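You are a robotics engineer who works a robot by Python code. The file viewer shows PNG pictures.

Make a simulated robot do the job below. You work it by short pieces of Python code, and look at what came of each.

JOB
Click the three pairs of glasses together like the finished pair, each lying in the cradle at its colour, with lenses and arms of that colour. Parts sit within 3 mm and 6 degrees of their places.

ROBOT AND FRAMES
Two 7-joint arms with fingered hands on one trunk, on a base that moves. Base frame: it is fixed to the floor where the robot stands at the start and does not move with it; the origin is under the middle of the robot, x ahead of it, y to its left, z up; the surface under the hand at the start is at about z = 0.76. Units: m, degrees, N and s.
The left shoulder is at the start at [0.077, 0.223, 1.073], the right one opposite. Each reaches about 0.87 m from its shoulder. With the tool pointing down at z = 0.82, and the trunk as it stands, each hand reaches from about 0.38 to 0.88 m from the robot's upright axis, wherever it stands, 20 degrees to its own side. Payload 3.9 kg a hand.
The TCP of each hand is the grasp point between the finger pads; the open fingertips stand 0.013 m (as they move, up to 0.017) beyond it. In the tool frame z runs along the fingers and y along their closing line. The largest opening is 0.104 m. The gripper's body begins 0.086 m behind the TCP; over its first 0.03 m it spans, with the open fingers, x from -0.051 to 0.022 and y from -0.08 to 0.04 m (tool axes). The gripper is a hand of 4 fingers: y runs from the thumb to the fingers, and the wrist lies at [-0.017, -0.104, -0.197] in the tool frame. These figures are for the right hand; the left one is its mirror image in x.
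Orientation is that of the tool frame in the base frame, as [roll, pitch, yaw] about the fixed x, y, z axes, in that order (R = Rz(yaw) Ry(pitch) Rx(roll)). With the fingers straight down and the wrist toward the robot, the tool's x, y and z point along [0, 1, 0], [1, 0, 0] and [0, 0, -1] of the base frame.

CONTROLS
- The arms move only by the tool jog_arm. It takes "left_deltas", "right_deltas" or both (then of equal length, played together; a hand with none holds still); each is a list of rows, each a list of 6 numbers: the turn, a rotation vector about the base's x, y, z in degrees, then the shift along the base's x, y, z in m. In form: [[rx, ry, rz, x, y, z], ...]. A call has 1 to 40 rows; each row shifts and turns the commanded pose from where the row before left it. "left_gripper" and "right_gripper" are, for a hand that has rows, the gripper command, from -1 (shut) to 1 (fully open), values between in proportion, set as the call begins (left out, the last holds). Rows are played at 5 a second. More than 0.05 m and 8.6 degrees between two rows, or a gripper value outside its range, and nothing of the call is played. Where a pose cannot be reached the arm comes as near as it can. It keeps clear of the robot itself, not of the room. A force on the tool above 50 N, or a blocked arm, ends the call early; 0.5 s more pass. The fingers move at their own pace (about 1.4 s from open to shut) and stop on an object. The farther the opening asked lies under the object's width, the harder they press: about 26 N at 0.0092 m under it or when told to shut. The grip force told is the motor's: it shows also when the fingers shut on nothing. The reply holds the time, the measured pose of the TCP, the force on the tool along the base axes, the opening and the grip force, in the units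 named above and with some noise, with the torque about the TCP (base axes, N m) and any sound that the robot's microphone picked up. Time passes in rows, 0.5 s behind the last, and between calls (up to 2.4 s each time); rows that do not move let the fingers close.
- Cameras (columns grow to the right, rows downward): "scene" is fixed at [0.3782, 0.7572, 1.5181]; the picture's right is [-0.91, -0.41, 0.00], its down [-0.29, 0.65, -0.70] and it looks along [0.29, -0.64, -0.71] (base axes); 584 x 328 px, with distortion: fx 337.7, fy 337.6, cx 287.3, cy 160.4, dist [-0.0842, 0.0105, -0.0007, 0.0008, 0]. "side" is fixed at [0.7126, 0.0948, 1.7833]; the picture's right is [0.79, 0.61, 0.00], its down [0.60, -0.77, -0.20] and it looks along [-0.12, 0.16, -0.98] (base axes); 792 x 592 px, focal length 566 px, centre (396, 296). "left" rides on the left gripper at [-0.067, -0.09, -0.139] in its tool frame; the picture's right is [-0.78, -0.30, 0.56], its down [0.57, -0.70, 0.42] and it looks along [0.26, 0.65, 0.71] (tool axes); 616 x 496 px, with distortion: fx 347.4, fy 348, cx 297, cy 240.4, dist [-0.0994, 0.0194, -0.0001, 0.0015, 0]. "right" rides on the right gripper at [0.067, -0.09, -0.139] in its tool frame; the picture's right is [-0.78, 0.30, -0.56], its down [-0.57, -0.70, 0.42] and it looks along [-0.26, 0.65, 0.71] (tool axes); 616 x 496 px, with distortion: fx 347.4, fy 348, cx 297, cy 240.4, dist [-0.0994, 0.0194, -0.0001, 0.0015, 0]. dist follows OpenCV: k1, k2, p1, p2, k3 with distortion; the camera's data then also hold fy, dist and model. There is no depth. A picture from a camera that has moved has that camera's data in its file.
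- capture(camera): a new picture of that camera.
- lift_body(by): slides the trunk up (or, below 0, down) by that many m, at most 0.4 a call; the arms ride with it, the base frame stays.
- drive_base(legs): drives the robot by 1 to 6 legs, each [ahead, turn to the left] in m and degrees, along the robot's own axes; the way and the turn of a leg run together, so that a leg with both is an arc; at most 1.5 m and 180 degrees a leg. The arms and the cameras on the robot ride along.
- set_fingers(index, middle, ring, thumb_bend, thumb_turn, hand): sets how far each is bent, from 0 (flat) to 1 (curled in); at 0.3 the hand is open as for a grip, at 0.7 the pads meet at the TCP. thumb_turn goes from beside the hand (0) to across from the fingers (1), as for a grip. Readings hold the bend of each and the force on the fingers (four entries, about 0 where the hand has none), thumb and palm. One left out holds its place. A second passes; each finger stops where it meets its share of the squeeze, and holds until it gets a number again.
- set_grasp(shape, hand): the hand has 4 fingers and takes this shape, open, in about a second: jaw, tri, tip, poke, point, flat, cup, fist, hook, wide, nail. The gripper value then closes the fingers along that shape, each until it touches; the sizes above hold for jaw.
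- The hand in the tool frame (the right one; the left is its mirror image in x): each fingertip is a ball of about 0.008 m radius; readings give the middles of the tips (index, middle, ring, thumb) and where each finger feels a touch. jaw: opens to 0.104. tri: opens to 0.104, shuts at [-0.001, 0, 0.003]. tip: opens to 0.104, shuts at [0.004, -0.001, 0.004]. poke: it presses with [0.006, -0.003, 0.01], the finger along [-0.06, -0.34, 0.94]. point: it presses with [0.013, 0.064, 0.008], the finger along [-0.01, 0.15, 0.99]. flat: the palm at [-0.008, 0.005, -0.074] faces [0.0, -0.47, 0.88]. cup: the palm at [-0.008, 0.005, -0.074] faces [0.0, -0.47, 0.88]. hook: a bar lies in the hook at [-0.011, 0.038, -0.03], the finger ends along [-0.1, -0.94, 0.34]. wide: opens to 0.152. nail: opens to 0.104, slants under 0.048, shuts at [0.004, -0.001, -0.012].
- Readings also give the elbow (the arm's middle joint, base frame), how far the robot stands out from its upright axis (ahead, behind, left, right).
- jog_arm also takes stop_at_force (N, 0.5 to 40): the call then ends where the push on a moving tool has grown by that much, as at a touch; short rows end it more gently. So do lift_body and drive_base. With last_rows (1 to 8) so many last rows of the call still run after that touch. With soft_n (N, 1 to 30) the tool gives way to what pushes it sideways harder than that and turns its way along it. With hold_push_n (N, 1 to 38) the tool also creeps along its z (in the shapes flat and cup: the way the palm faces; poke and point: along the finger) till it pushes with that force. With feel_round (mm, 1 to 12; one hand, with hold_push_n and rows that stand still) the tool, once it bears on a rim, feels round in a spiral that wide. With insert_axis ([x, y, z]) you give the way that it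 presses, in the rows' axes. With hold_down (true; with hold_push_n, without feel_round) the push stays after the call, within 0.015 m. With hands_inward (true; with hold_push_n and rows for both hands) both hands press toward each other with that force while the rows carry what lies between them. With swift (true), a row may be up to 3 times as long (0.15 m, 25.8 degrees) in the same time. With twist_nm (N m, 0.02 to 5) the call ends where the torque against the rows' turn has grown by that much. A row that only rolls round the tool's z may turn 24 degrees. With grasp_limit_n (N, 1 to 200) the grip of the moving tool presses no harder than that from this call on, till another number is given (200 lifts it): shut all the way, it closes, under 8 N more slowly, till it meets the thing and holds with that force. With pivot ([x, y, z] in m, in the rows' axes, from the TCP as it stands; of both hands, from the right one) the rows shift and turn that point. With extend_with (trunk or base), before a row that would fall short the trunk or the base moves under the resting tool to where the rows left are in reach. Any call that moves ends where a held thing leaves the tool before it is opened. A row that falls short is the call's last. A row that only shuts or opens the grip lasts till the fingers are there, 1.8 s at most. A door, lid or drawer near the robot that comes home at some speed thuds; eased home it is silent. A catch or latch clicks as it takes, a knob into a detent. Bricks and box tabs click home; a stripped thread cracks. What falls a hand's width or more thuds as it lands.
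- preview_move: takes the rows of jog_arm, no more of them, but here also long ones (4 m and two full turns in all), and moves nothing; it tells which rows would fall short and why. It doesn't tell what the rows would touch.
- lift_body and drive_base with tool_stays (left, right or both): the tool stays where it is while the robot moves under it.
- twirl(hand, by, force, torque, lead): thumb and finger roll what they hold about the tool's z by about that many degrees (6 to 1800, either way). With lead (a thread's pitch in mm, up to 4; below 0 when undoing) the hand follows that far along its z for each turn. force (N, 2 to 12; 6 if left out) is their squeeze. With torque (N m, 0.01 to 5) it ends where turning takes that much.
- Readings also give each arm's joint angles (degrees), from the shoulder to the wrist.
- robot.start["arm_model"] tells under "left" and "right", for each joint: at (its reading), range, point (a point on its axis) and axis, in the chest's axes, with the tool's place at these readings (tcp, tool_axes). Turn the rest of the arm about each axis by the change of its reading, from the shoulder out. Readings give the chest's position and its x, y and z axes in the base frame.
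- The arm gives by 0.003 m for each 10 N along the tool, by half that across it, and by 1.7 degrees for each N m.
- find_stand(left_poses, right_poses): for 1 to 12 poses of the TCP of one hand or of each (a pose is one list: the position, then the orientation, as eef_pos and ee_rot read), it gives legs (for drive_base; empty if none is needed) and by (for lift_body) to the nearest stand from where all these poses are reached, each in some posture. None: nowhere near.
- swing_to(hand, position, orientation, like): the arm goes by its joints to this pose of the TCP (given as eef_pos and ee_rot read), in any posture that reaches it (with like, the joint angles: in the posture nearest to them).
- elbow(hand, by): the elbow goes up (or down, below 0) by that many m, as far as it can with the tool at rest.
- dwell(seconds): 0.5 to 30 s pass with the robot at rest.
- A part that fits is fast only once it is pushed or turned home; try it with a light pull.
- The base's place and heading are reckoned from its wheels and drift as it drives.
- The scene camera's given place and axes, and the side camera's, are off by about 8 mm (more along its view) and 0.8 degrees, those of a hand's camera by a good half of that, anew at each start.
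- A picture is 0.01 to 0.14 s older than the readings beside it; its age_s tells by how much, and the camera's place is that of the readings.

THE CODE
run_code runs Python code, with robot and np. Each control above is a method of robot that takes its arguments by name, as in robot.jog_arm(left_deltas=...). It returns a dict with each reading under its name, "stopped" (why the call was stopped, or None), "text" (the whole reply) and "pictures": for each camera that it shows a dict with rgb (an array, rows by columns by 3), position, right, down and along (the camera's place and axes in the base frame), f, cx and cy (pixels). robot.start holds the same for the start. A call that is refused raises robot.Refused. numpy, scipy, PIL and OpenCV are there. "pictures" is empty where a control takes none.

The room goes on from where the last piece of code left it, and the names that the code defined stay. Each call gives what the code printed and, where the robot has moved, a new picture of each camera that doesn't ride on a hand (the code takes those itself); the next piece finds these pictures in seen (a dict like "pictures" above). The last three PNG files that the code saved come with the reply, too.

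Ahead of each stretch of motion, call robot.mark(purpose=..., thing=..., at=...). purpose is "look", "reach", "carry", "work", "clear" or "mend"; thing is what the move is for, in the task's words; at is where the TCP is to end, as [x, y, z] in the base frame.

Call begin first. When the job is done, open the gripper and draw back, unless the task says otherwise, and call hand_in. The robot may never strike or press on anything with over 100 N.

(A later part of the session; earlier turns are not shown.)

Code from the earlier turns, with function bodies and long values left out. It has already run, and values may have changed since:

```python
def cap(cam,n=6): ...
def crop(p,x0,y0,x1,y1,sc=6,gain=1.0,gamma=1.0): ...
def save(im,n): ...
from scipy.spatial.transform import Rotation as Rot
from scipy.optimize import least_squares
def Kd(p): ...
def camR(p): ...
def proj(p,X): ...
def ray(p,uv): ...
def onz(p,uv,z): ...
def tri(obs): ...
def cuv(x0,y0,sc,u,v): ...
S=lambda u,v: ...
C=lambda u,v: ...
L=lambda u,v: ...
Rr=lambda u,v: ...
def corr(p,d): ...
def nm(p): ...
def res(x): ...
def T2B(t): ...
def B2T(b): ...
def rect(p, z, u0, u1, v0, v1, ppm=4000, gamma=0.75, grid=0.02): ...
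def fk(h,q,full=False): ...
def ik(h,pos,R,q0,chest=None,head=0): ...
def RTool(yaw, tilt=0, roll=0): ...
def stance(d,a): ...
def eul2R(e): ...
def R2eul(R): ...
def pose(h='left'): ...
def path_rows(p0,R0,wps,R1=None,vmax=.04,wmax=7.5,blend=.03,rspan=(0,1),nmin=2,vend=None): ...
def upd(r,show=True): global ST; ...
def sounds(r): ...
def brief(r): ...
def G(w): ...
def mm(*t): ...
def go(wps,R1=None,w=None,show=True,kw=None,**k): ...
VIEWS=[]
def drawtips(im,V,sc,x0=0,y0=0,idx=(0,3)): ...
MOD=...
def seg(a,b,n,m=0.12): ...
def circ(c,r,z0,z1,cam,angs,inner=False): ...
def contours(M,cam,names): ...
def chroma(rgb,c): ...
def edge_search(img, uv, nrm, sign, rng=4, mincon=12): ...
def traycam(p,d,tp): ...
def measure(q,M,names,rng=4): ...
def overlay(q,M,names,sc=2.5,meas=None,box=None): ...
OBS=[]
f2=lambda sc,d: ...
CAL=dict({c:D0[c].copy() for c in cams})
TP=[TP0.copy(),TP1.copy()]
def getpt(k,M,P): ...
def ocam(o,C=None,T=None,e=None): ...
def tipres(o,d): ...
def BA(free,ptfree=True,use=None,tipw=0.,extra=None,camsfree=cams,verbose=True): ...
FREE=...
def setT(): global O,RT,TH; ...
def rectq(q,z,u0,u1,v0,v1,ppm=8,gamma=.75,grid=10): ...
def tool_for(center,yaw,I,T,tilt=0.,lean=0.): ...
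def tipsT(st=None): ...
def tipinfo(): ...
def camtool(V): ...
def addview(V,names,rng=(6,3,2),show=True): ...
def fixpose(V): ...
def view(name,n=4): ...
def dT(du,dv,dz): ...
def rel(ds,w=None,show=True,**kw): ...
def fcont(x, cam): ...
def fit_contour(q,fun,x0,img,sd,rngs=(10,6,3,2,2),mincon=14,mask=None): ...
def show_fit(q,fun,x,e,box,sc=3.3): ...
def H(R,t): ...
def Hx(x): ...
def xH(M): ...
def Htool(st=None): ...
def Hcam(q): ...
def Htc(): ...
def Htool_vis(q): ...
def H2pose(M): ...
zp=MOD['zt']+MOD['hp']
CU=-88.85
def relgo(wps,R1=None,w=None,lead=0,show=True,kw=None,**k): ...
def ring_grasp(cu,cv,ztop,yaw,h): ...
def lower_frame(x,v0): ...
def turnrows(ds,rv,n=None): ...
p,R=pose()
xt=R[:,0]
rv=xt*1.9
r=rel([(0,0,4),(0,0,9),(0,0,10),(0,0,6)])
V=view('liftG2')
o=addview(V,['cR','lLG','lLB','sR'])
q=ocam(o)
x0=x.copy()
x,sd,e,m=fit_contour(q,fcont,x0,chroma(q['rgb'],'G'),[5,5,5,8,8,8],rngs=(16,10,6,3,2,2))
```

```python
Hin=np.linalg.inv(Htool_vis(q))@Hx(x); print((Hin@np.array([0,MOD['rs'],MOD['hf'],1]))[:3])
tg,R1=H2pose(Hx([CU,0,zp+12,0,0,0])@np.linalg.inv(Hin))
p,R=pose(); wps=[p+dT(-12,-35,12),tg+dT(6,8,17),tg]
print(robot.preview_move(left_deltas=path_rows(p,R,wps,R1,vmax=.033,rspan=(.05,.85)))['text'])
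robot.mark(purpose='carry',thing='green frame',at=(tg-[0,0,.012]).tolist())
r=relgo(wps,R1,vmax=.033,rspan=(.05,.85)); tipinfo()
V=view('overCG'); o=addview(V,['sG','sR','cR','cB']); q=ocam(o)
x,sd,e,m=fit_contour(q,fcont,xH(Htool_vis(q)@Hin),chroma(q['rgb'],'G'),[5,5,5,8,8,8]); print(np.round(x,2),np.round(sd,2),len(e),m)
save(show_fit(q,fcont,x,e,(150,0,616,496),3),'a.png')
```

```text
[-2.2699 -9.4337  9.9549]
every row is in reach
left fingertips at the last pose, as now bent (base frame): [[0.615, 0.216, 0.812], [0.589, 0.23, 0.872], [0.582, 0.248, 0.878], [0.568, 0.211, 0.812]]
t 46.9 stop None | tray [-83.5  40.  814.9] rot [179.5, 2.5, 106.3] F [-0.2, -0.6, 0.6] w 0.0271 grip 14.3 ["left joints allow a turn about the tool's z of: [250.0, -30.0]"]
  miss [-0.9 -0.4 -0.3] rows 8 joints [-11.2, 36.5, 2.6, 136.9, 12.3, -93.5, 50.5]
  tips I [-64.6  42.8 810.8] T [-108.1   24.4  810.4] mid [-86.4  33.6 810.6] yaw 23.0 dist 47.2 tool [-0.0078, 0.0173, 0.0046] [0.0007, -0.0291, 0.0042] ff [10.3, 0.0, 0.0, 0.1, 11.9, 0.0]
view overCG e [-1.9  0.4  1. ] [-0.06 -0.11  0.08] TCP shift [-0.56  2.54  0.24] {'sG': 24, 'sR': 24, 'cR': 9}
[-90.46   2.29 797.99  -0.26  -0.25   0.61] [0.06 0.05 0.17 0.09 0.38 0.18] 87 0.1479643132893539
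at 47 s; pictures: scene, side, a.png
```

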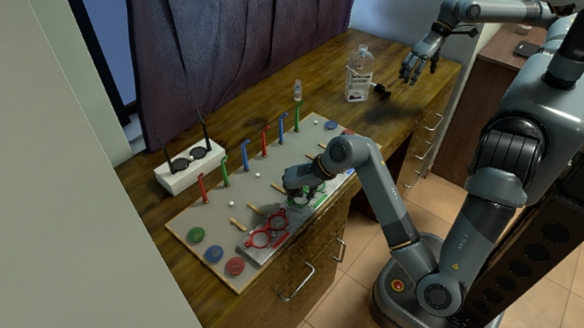

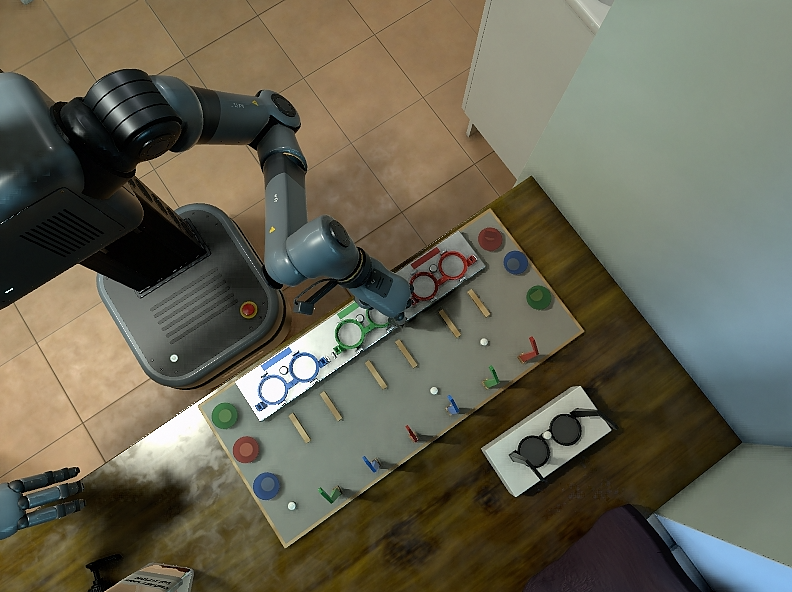

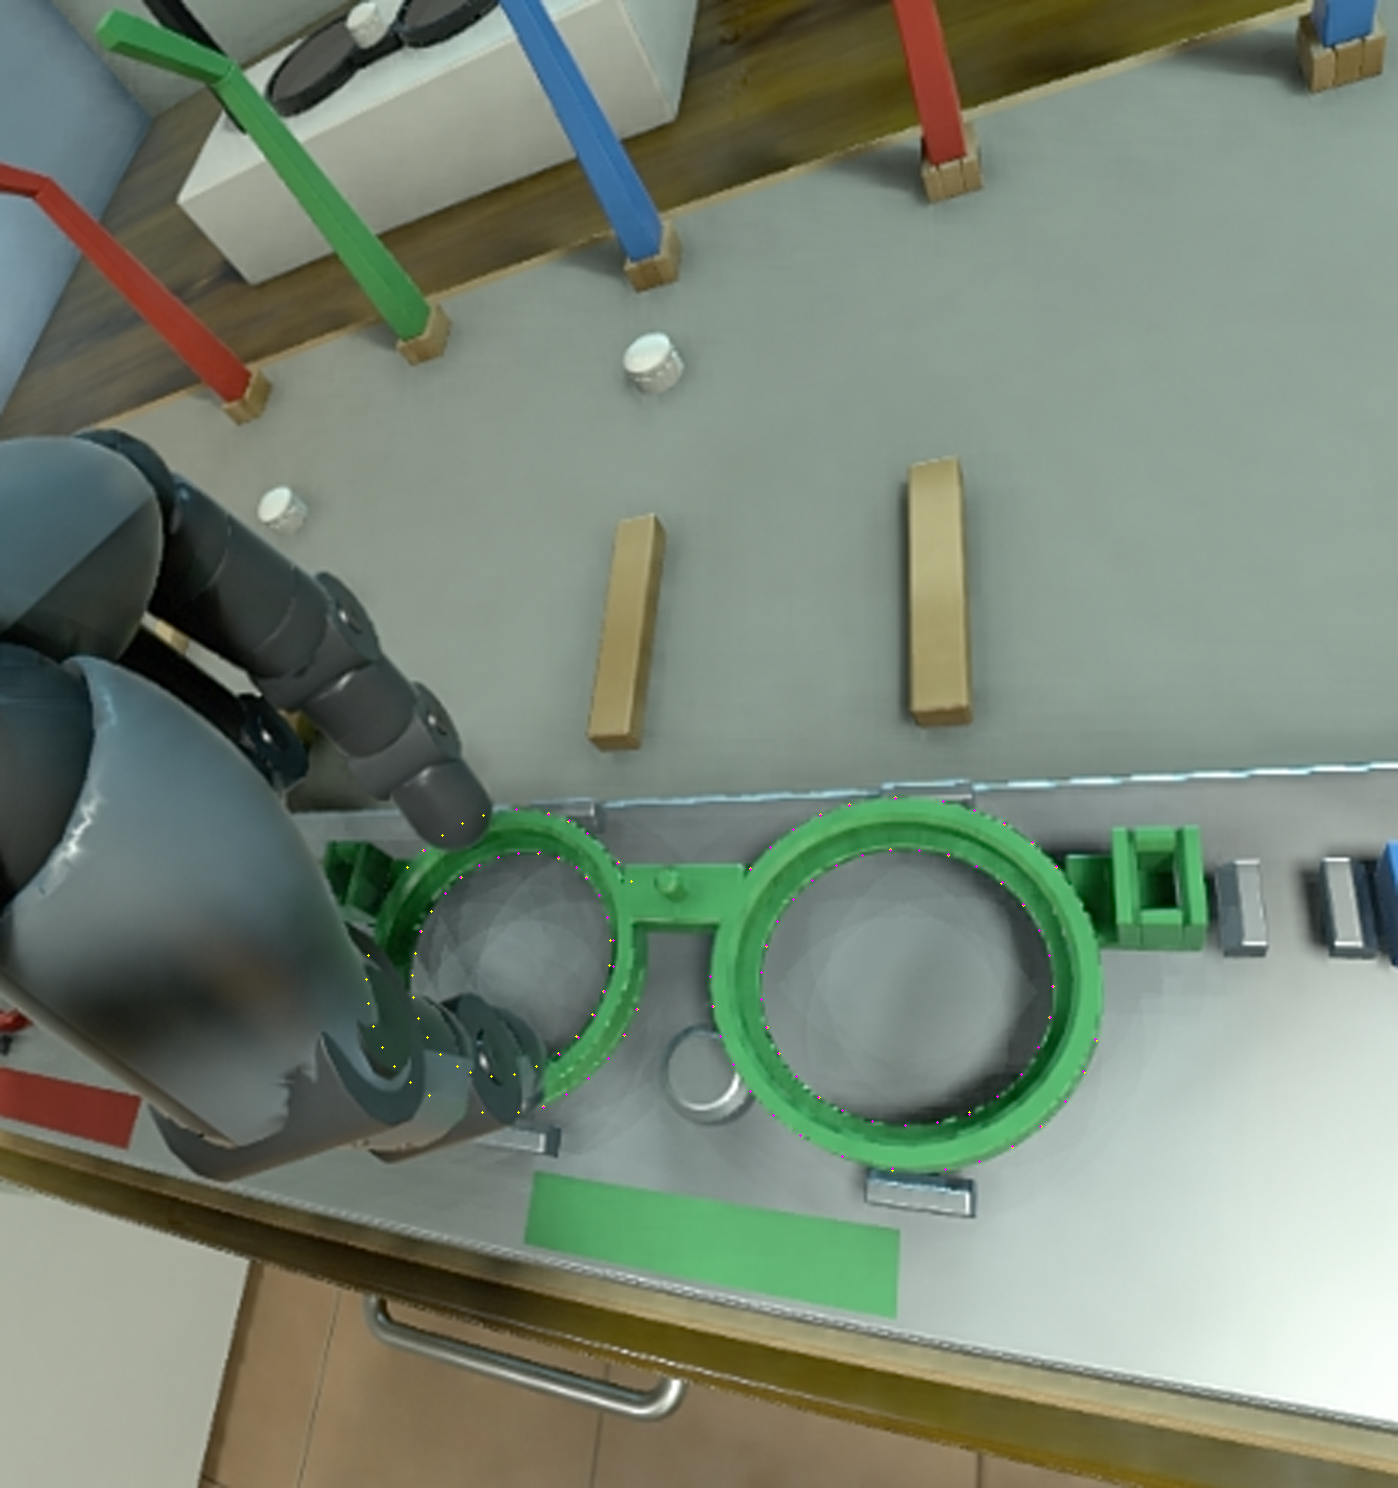

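```python
VCG=V
r=lower_frame(x,0.); tipinfo()
V=view('inCG'); o=addview(V,['sG','sR','cR']); q=ocam(o)
x,sd,e,m=fit_contour(q,fcont,[CU,0,zp,0,0,0],chroma(q['rgb'],'G'),[5,5,5,8,8,8]); print(np.round(x,2),np.round(sd,2),len(e),m,zp)
save(show_fit(q,fcont,x,e,(220,200,616,460),3.5),'a.png')
```

```text
t 48.1 stop None | tray [-82.4  38.4 802.3] rot [179.3, 2.4, 106.2] F [0.9, -0.9, 2.1] w 0.0271 grip 13.9 ["left joints allow a turn about the tool's z of: [250.0, -60.0]"]
  tips I [-63.5  41.2 798.2] T [-107.    22.9  797.7] mid [-85.3  32.1 798. ] yaw 22.9 dist 47.2 tool [-0.0078, 0.0173, 0.0046] [0.0007, -0.0291, 0.0042] ff [10.6, 0.1, 0.1, 0.0, 12.1, 0.0]
view inCG e [-2.  -0.7  0.8] [-0.11 -0.02 -0.02] TCP shift [0.2  2.03 0.71] {'sG': 24, 'sR': 24, 'cR': 6}
[-88.53   0.14 786.36  -0.34  -0.86   0.22] [0.07 0.05 0.18 0.09 0.4  0.2 ] 86 0.1834542623646468 786.7330304747652
at 48 s; pictures: scene, side, a.png
```

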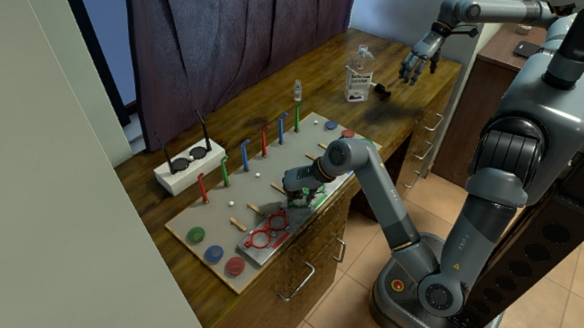

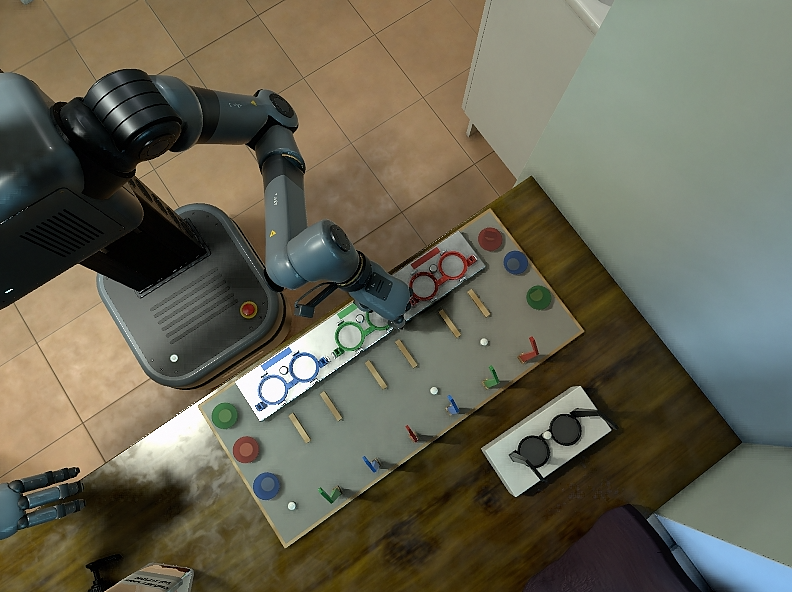

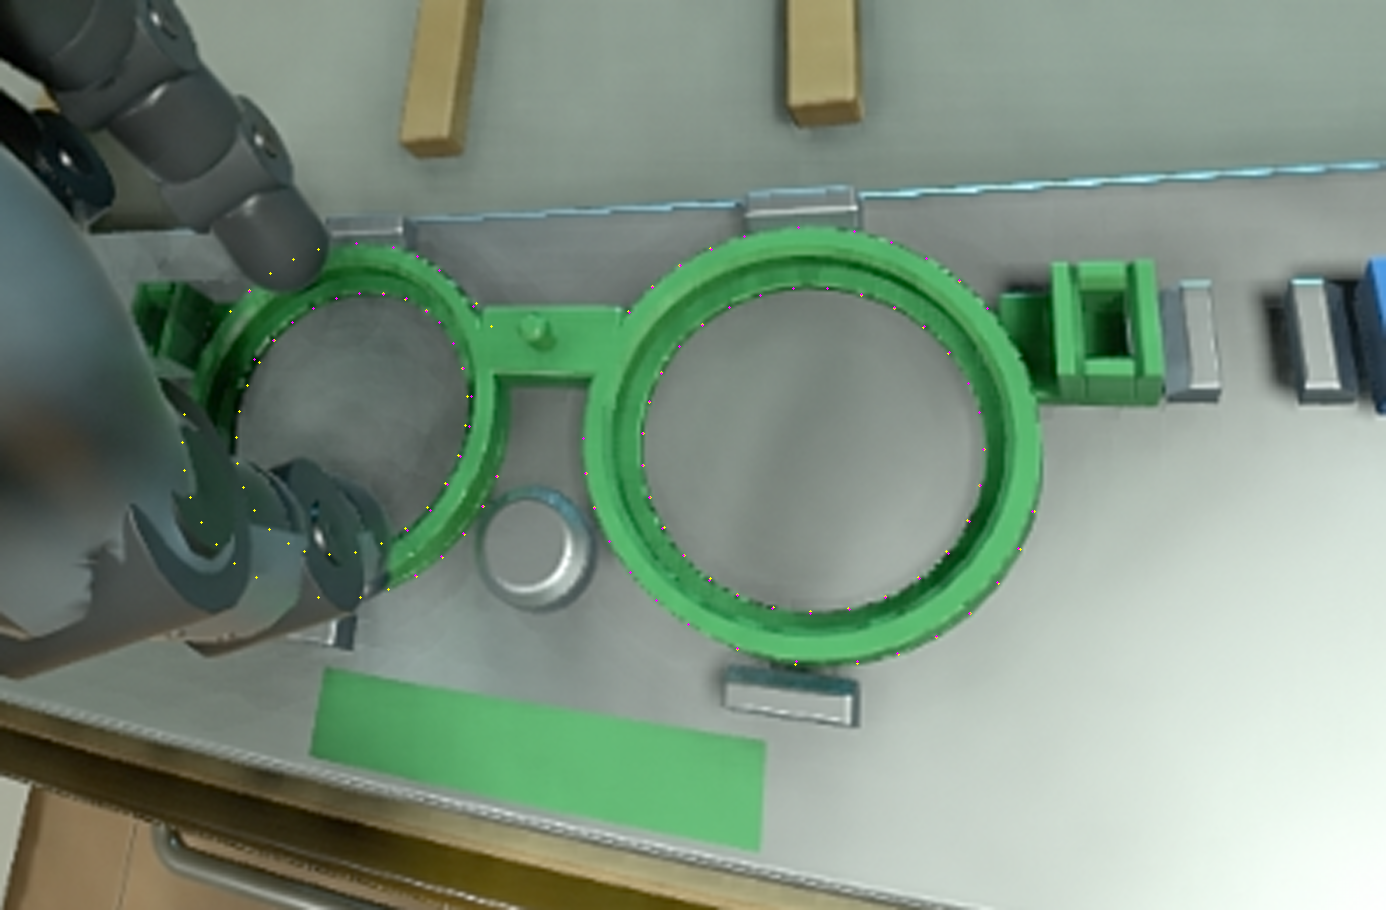

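```python
import time,inspect
MOD['cGu'],MOD['cGv'],MOD['cGa']=x[0],x[1],x[3]
OBS.append(o); OBS.append(addview(VCG,['sG','sR','cR']))
OBS.append(addview([v for v in VIEWS if v['name']=='overG2'][0],['cR','lLG','lLB']))
for o_ in OBS:
    nme=o_['p'].get('name')
    if nme=='overR': o_['names']=o_['names']+['cB']
    if nme=='overG': o_['names']=o_['names']+['cR']
    if nme in('overCR','inCR','inCR2'): o_['names']=o_['names']+['lLR']
    o_['meas']=measure(ocam(o_),MOD,o_['names'],2.5)
def BA2(free,idx,tipw=1.,se=(.0006,.08)):
    obs=[OBS[i] for i in idx]; n=len(obs); nf=len(free)
    # own pose for each picture (tray frame), tied to the readings for the left camera
    x0=np.r_[CAL['left'],TP[1],[MOD[k]/1000 for k in free],np.ravel([o['e'] for o in obs])]
    def un(x): 
        C=dict(CAL); C['left']=x[:6]; M=dict(MOD); M.update(zip(free,x[9:9+nf]*1000)); return C,[TP[0],x[6:9]],M,x[9+nf:].reshape(-1,6)
    def one(o,C,T,M,e):
        q=ocam(o,C,T,e); a=[]
        for nme,(X,_) in contours(M,q['position'],list(o['meas'])).items():
            ed,nr,ok=o['meas'][nme]; a.append(((proj(q,X[ok])-ed[ok])*nr[ok]).sum(1)/.5)
        a=np.concatenate(a); a=np.sign(a)*np.sqrt(2*np.log1p(a*a/2))
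        s=se if (o['cam']=='left' and o['ep']==1) else (.02,2)
        return np.r_[a,e[:3]/s[0],np.degrees(e[3:])/s[1],np.array(tipres(o,C['left']) if o['cam']=='left' else [])*tipw]
    def pri(x): return np.r_[x[:3]/.0045,np.degrees(x[3:6])/.45,(x[9:9+nf]-x0[9:9+nf])/.01]
    def f(x):
        C,T,M,E=un(x); return np.concatenate([one(o,C,T,M,e) for o,e in zip(obs,E)]+[pri(x)])
    from scipy.sparse import lil_matrix
    C,T,M,E=un(x0); ln=[len(one(o,C,T,M,e)) for o,e in zip(obs,E)]; N=sum(ln)+len(pri(x0))
    S_=lil_matrix((N,len(x0)),dtype=int); S_[:,:9+nf]=1; k=0
    for i,l in enumerate(ln): S_[k:k+l,9+nf+6*i:15+nf+6*i]=1; k+=l
    from scipy.optimize._numdiff import approx_derivative,group_columns
    gr=group_columns(S_.tocsr())
    jac=lambda x: approx_derivative(f,x,method='2-point',abs_step=1e-7,sparsity=(S_.tocsr(),gr)).toarray()
    s=least_squares(f,x0,jac=jac,x_scale=.001,max_nfev=12)
    C,T,M,E=un(s.x); CAL.update(C); TP[1]=T[1]; MOD.update(M)
    for o,e in zip(obs,E): o['e']=e
    sd=np.sqrt(np.diag(np.linalg.pinv(s.jac.T@s.jac)))
    print('left',np.round(s.x[:3]*1000,1),np.round(np.degrees(s.x[3:6]),2),'sd',np.round(sd[:3]*1000,1),'TP',np.round(TP[1]*[1000,1000,57.296],2))
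    print({k:round(float(M[k]),2) for k in free})
    for o,e in zip(obs,E): print('  ',o['p'].get('name',o['cam']),np.round(e[:3]*1000,1),np.round(np.degrees(e[3:]),2),np.round(tipres(o,C['left']),1) if o['cam']=='left' else '')
    setT()
t0=time.time(); FREE2=FREE+['cBu','cBv','cBa','cRu','cRv','cRa','hi']; MOD['hi']=2.
BA2(FREE2,range(len(OBS)),tipw=.7); print(time.time()-t0)
```

```text
view overCG e [-1.9  0.4  1. ] [-0.06 -0.11  0.08] TCP shift [-0.56  2.54  0.24] {'sG': 24, 'sR': 24, 'cR': 9}
view overG2 e [-1.7 -0.4 -0.1] [-0.13  0.18 -0.26] TCP shift [-0.12  0.81  0.67] {'cR': 21, 'lLB': 20}
left [ 0.1  2.8 -2.3] [-0.48  0.2   0.12] sd [0.4 0.4 0.7] TP [665.71 153.94 -16.99]
{'zt': 769.29, 'hp': 16.58, 'sw': 5.95, 'sl': 29.93, 'pitch': 161.95, 'lr': 22.12, 'hl': 13.33, 'tl': 2.84, 'ro': 26.31, 'ri': 20.56, 'hb': 8.44, 'hf': 6.54, 'rs': 32.98, 'lLGu': 47.47, 'lLGv': 289.47, 'lLBu': -29.04, 'lLBv': 295.07, 'lLRu': -91.85, 'lLRv': 282.94, 'lRGu': -98.85, 'lRGv': -290.06, 'lRRu': -28.96, 'lRRv': -289.86, 'lRBu': 41.97, 'lRBv': -293.09, 'fGu': -7.04, 'fGv': 161.88, 'fGa': 0.06, 'fBu': -6.74, 'fBv': 0.68, 'fBa': 0.03, 'fRu': -7.0, 'fRv': -162.08, 'fRa': -0.03, 'cBu': -88.17, 'cBv': -163.01, 'cBa': 1.13, 'cRu': -88.71, 'cRv': 161.05, 'cRa': 0.96, 'hi': 2.23}
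   side [3.  0.9 1.1] [ 0.04 -0.17  0.05] 
   scene [-2.1  1.4  1.9] [ 0.03  0.13 -0.01] 
   left [ 0.7 -0.2 -0.5] [-0.01 -0.02  0.14] [-0.1  0.6  0.5  0.5]
   right [-1.4  2.5  0.6] [0.23 0.1  0.07] 
   afterdrive [-0.  -0.5  0.5] [ 0.04 -0.   -0.03] []
   hoverB [0.7 0.3 0.8] [0.05 0.1  0.09] [ 0.9 -0.  -2.   4.1]
   atB [ 0.3 -0.4  0.1] [0.01 0.03 0.05] [ 0.9 -2.1]
   gripB [ 0.2  0.1 -0.6] [ 0.    0.03 -0.03] []
   liftB [-0.5 -0.   0.9] [-0.   -0.06  0.01] []
   overCB [-0.4  0.8  0.2] [-0.06 -0.04  0.04] []
   inCB [ 0.1 -0.2  0.2] [0.02 0.01 0.03] []
   overR [ 0.9 -0.2  0.3] [0.02 0.01 0.01] []
   liftR [ 0.4 -0.6 -0.5] [ 0.01 -0.03 -0.07] []
   overCR [ 0.4 -0.2 -0.8] [ 0.05  0.01 -0.02] []
   inCR [-0.5  0.3 -0.6] [-0.01 -0.01 -0.03] []
   inCR2 [-0.7 -0.3  0. ] [-0.04  0.02 -0.03] []
   overG [ 0.7  0.5 -0.1] [-0.    0.03  0.02] []
   inCG [-0.7 -0.8 -0. ] [ 0.01 -0.07 -0.02] []
   overCG [-1.   0.   0.1] [ 0.01 -0.08  0.05] []
   overG2 [ 0.1 -0.1 -0. ] [-0.04  0.03 -0.07] []
39.29073357582092
at 48 s; pictures: none, as the robot has not moved
```

```python
zp=MOD['zt']+MOD['hp']; zl=MOD['zt']+MOD['hl']
LT=np.array([-3.5,-2.5,9.5])   # where the lens's top centre should be in the tool as the fingers start to close
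def Rdown(yaw): return RTool(yaw)@Rot.from_euler('x',-0.4,degrees=True).as_matrix()
def lens_pose(k,yaw,h):
    R1=Rdown(yaw); return mm(MOD['l'+k+'u'],MOD['l'+k+'v'],zl+h)-R1@LT/1000,R1
def lcont(x,cam,angs=np.arange(3,360,7.5)):
    R=Rot.from_euler('YX',x[3:5],degrees=True).as_matrix(); c=np.array(x[:3]); lc=R.T@(cam-c)
    X,Tn=circ([0,0],MOD['lr'],-MOD['tl'],0,lc,angs); N=np.c_[Tn[:,1],-Tn[:,0],0*Tn[:,0]]
    return X@R.T+c,Tn@R.T,N@R.T,np.ones(len(X))
tg,R1=lens_pose('LR',0,12); p,R=pose()
robot.mark(purpose='reach',thing='red lens',at=(tg-[0,0,.012]).tolist())
r=relgo([p+dT(0,0,28),tg+dT(0,-10,24),tg],R1,w=.040,lead=2,vmax=.04,blend=.02,rspan=(.12,.9)); tipinfo()
V=view('overLR'); o=addview(V,['sR','cR','lLR','lLB','sG']); q=ocam(o)
x,sd,e,m=fit_contour(q,lcont,[MOD['lLRu'],MOD['lLRv'],zl,0,0],chroma(q['rgb'],'R'),[3,3,.3,.3,.3],rngs=(4,2,2)); print(np.round(x,2),np.round(sd,2),len(e),m)
print('off',(Htool_vis(q)@np.r_[LT,1])[:3]-x[:3])
save(drawtips(show_fit(q,lcont,x,e,(150,0,616,496),3),corr(V,CAL['left']),3,150,0),'a.png')
```

```text
t 51.6 stop None | tray [-89.1 287.2 803.7] rot [179.6, 0.0, 73.4] F [-0.1, -0.6, 0.7] w 0.0397 grip 0.1 ["left joints allow a turn about the tool's z of: [100.0, -200.0]"]
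  miss [ 0.3  0.7 -0.4] rows 12 joints [-10.3, 50.5, 34.2, 97.8, 62.4, -75.9, -16.9]
  tips I [-61.9 278.6 799.9] T [-118.3  286.8  800.4] mid [-90.1 282.7 800.1] yaw -8.2 dist 56.9 tool [-0.0087, 0.0271, 0.004] [-0.0002, -0.0292, 0.0031] ff [0.0, 0.2, 0.1, 0.0, 0.0, 0.0]
view overLR e [-1.9 -0.7 -0.4] [-0.08  0.04  0.12] TCP shift [0.56 1.07 1.58] {'sR': 14, 'cR': 55, 'lLR': 20, 'lLB': 16}
[-91.85 282.84 782.72  -0.05   0.08] [0.16 0.09 0.25 0.24 0.25] 38 0.07282929897139072
off [ 0.8796  1.8842 13.0459]
at 52 s; pictures: scene, side, a.png
```

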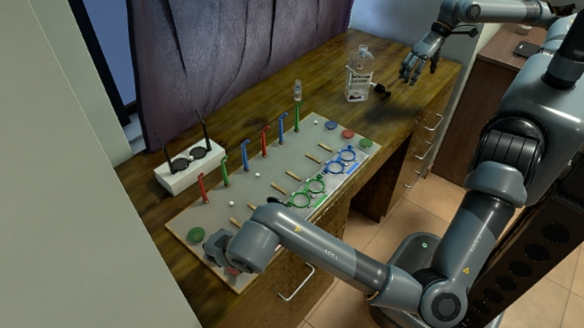

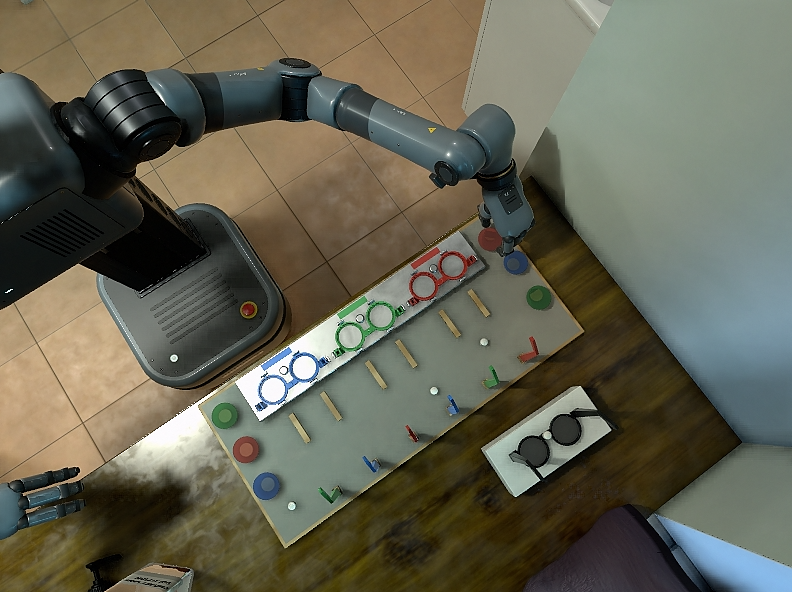

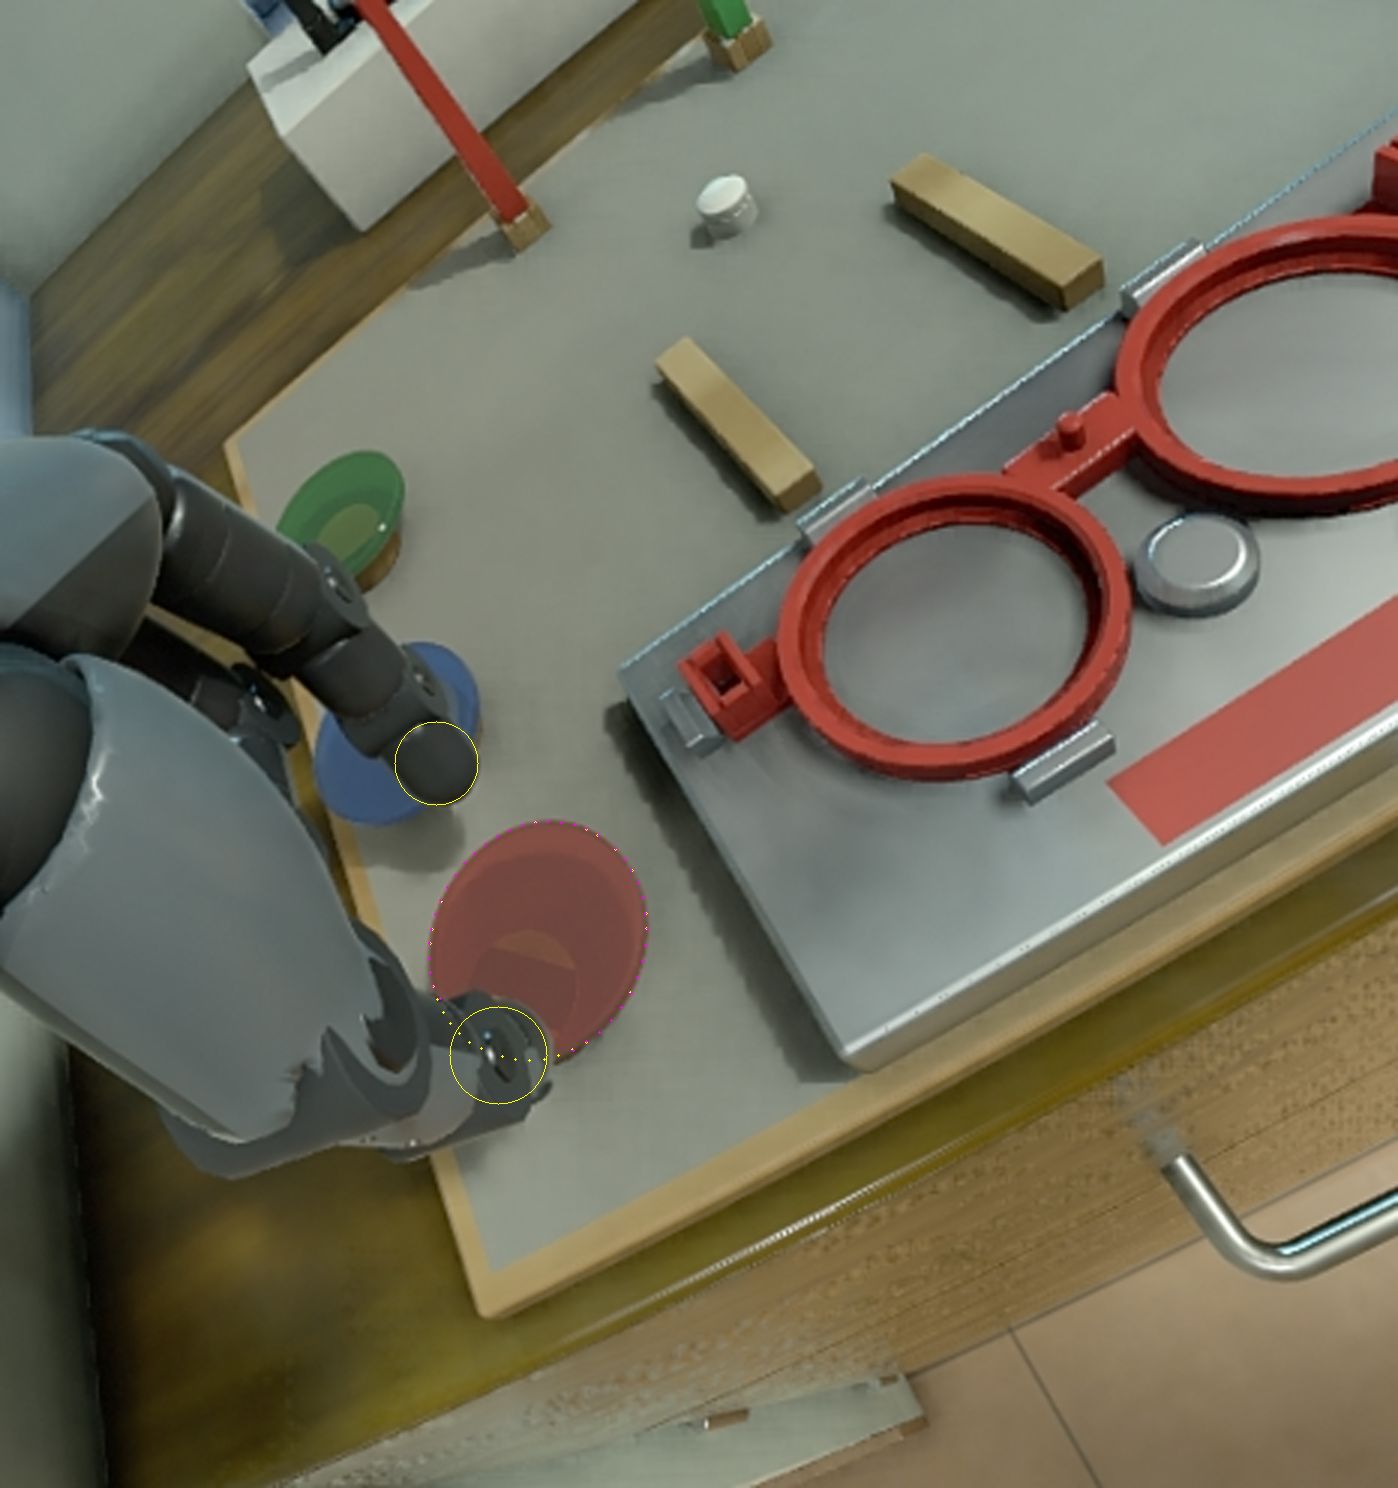

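```python
def stretch(im): 
    f=im.astype(np.float32); lo,hi=np.percentile(f,2),np.percentile(f,98); return np.clip((f-lo)/(hi-lo)*255,0,255).astype(np.uint8)
vv={v['name']:v for v in VIEWS}
oo=[o,[o_ for o_ in OBS if o_['p'].get('name')=='overCR'][0],OBS[2],OBS[0]]
save(np.hstack([stretch(rectq(ocam(o_),zl-MOD['tl'],-125,80,255,325,6)) for o_ in oo]),'a.png')
```

```text
at 52 s; pictures: a.png
```

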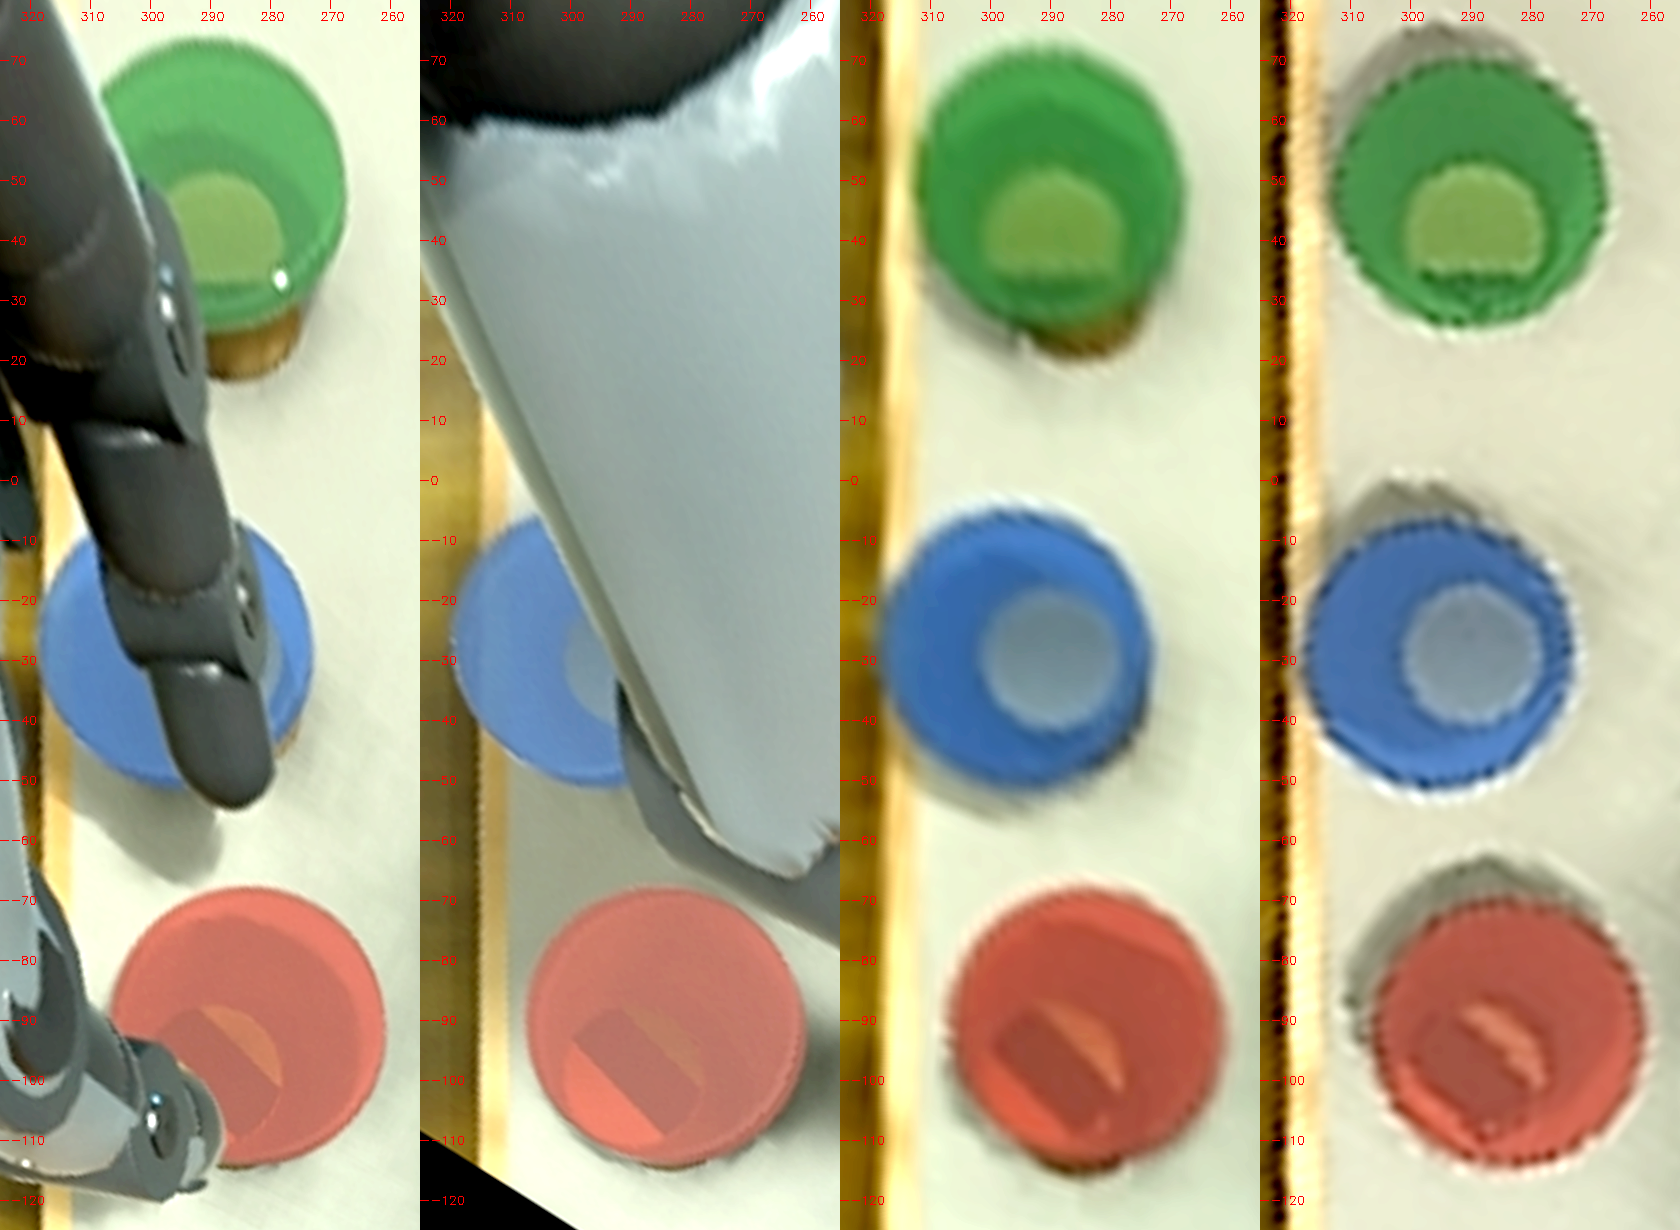

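```python
LT=np.array([-4.,-0.7,9.0])
off=(Htool_vis(q)@np.r_[LT,1])[:3]-x[:3]; print(off)
def descend(off,stop=2.5,fr=(.27,.3,.22,.14,.07)):
    return rel([(-off[0]*a,-off[1]*a,-off[2]*b) for a,b in zip((.7,.3,0,0,0),fr)],stop_at_force=stop)
r=descend(off); tipinfo()
r=rel([(0,0,0),(0,0,0),(0,0,0)],w=0,grasp_limit_n=10); tipinfo(); print(r.get('left_touch'))
V=view('gripLR'); o=addview(V,['sR','cR','lLG','lLB','sG']); q=ocam(o)
x,sd,e,m=fit_contour(q,lcont,x,chroma(q['rgb'],'R'),[3,3,3,8,8],rngs=(8,4,2,2)); print(np.round(x,2),np.round(sd,2),len(e),m)
save(drawtips(show_fit(q,lcont,x,e,(240,200,400,400),6),corr(V,CAL['left']),6,240,200),'a.png')
```

```text
[ 2.6799  1.3938 13.5543]
t 52.9 stop None | tray [-91.3 284.6 790.8] rot [179.7, 0.0, 73.3] F [0.1, -0.1, 0.8] w 0.0397 grip 0.0 ["left joints allow a turn about the tool's z of: [100.0, -200.0]"]
  tips I [-64.2 276.  786.9] T [-120.5  284.2  787.5] mid [-92.4 280.1 787.2] yaw -8.3 dist 56.9 tool [-0.0087, 0.0271, 0.004] [-0.0002, -0.0292, 0.0031] ff [0.1, 0.1, 0.1, 0.0, 0.4, 0.1]
t 54.0 stop None | tray [-92.4 285.6 792.5] rot [179.7, 0.0, 73.3] F [-1.3, -0.5, 2.4] w 0.033 grip 4.9 ["left joints allow a turn about the tool's z of: [100.0, -200.0]"]
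  tips I [-70.  276.4 788.8] T [-117.6  285.9  789.6] mid [-93.8 281.2 789.2] yaw -11.3 dist 48.5 tool [-0.0093, 0.0223, 0.0038] [0.0004, -0.0252, 0.0028] ff [3.9, 0.0, 0.0, 0.1, 3.9, 0.0]
[[-0.0059, 0.0222, 0.0117], None, None, [-0.0011, -0.02, 0.0075]]
view gripLR e [-0.3 -0.8  1.1] [ 0.01 -0.05 -0.01] TCP shift [ 1.44  0.22 -0.2 ] {'sR': 16, 'cR': 56, 'lLG': 16, 'lLB': 9}
[-90.33 282.88 782.62   3.54   3.79] [0.93 0.41 1.39 0.76 0.79] 28 0.0795340739829944
at 54 s; pictures: scene, side, a.png
```

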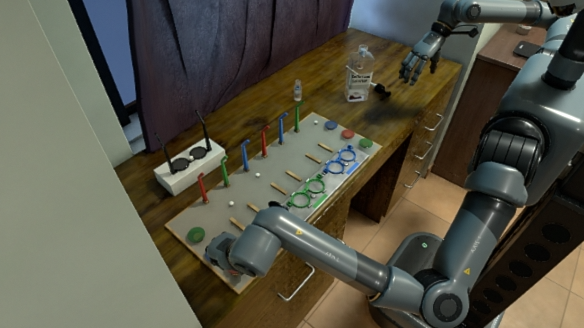

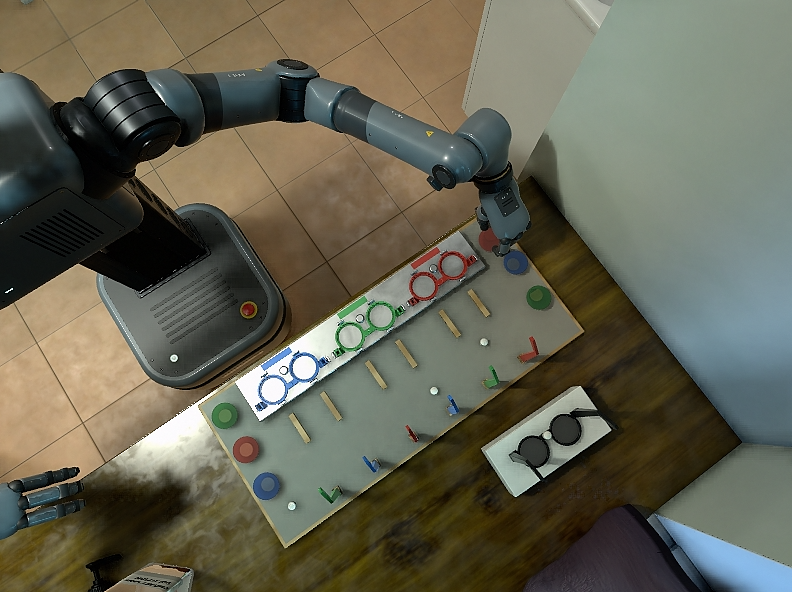

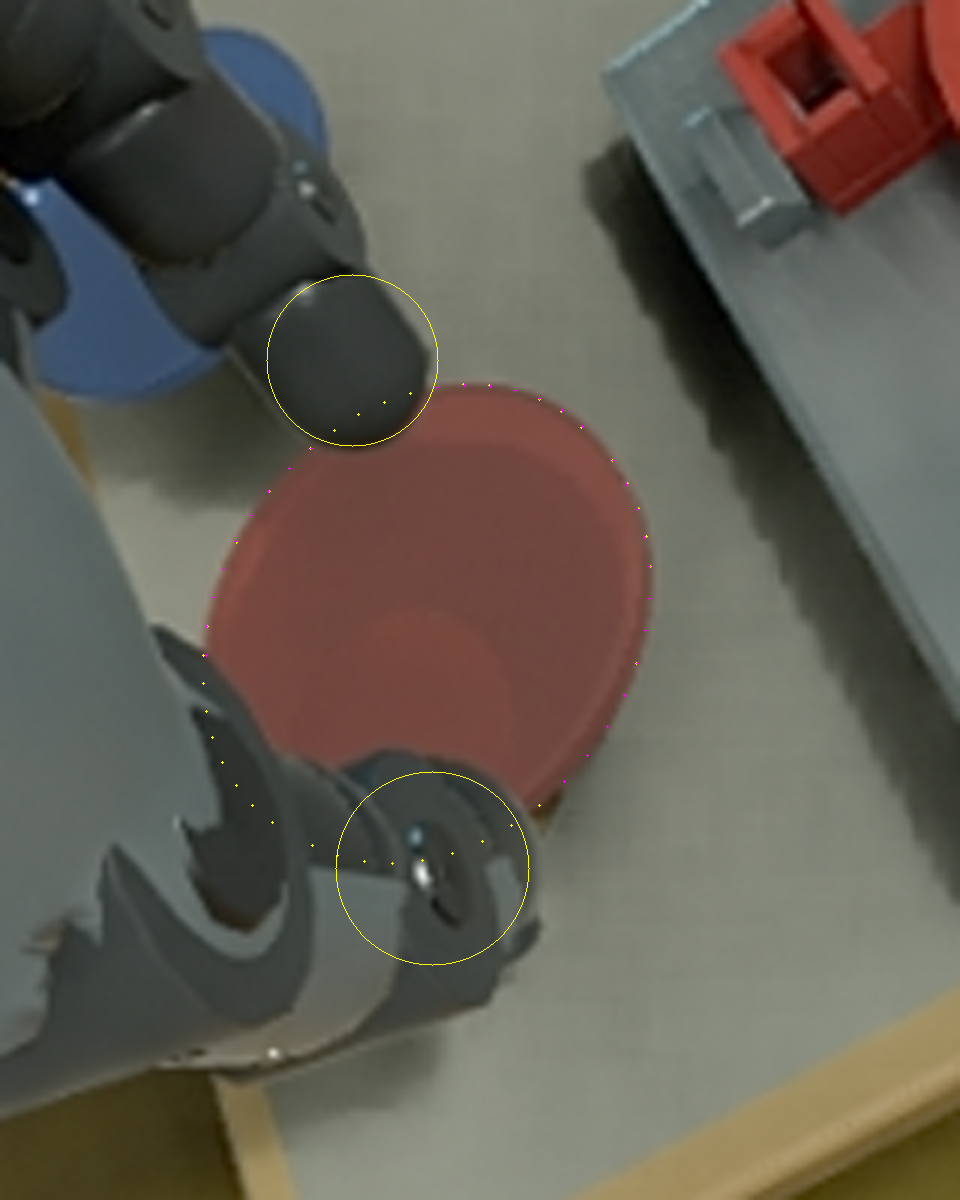

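```python
r=upd(robot.dwell(seconds=0.9)); tipinfo(); print(r.get('left_touch'))
V=view('gripLR2'); o=addview(V,['sR','cR','lLG','lLB','sG']); q=ocam(o)
x,sd,e,m=fit_contour(q,lcont,x,chroma(q['rgb'],'R'),[3,3,3,8,8],rngs=(8,4,2,2)); print(np.round(x,2),np.round(sd,2),len(e),m)
save(drawtips(show_fit(q,lcont,x,e,(240,200,400,400),5),corr(V,CAL['left']),5,240,200),'a.png')
```

```text
t 54.9 stop None | tray [-92.3 285.4 792.5] rot [179.7, 0.0, 73.3] F [-0.1, 0.8, 2.3] w 0.0329 grip 5.4 []
  tips I [-70.  276.2 788.8] T [-117.1  286.4  789.4] mid [-93.5 281.3 789.1] yaw -12.2 dist 48.2 tool [-0.0093, 0.0223, 0.0038] [0.0011, -0.0248, 0.003] ff [4.1, 0.0, 0.0, 0.0, 4.0, 0.0]
[[-0.0053, 0.0227, 0.0126], None, None, [-0.0002, -0.0201, 0.0078]]
view gripLR2 e [-0.4 -0.9  1.2] [-0.01 -0.02  0.01] TCP shift [ 1.47  0.23 -0.18] {'sR': 16, 'cR': 56, 'lLG': 15, 'lLB': 9}
[-90.22 282.96 782.58   3.59   3.57] [0.9  0.4  1.33 0.73 0.78] 28 0.08882401979639265
at 55 s; pictures: scene, side, a.png
```

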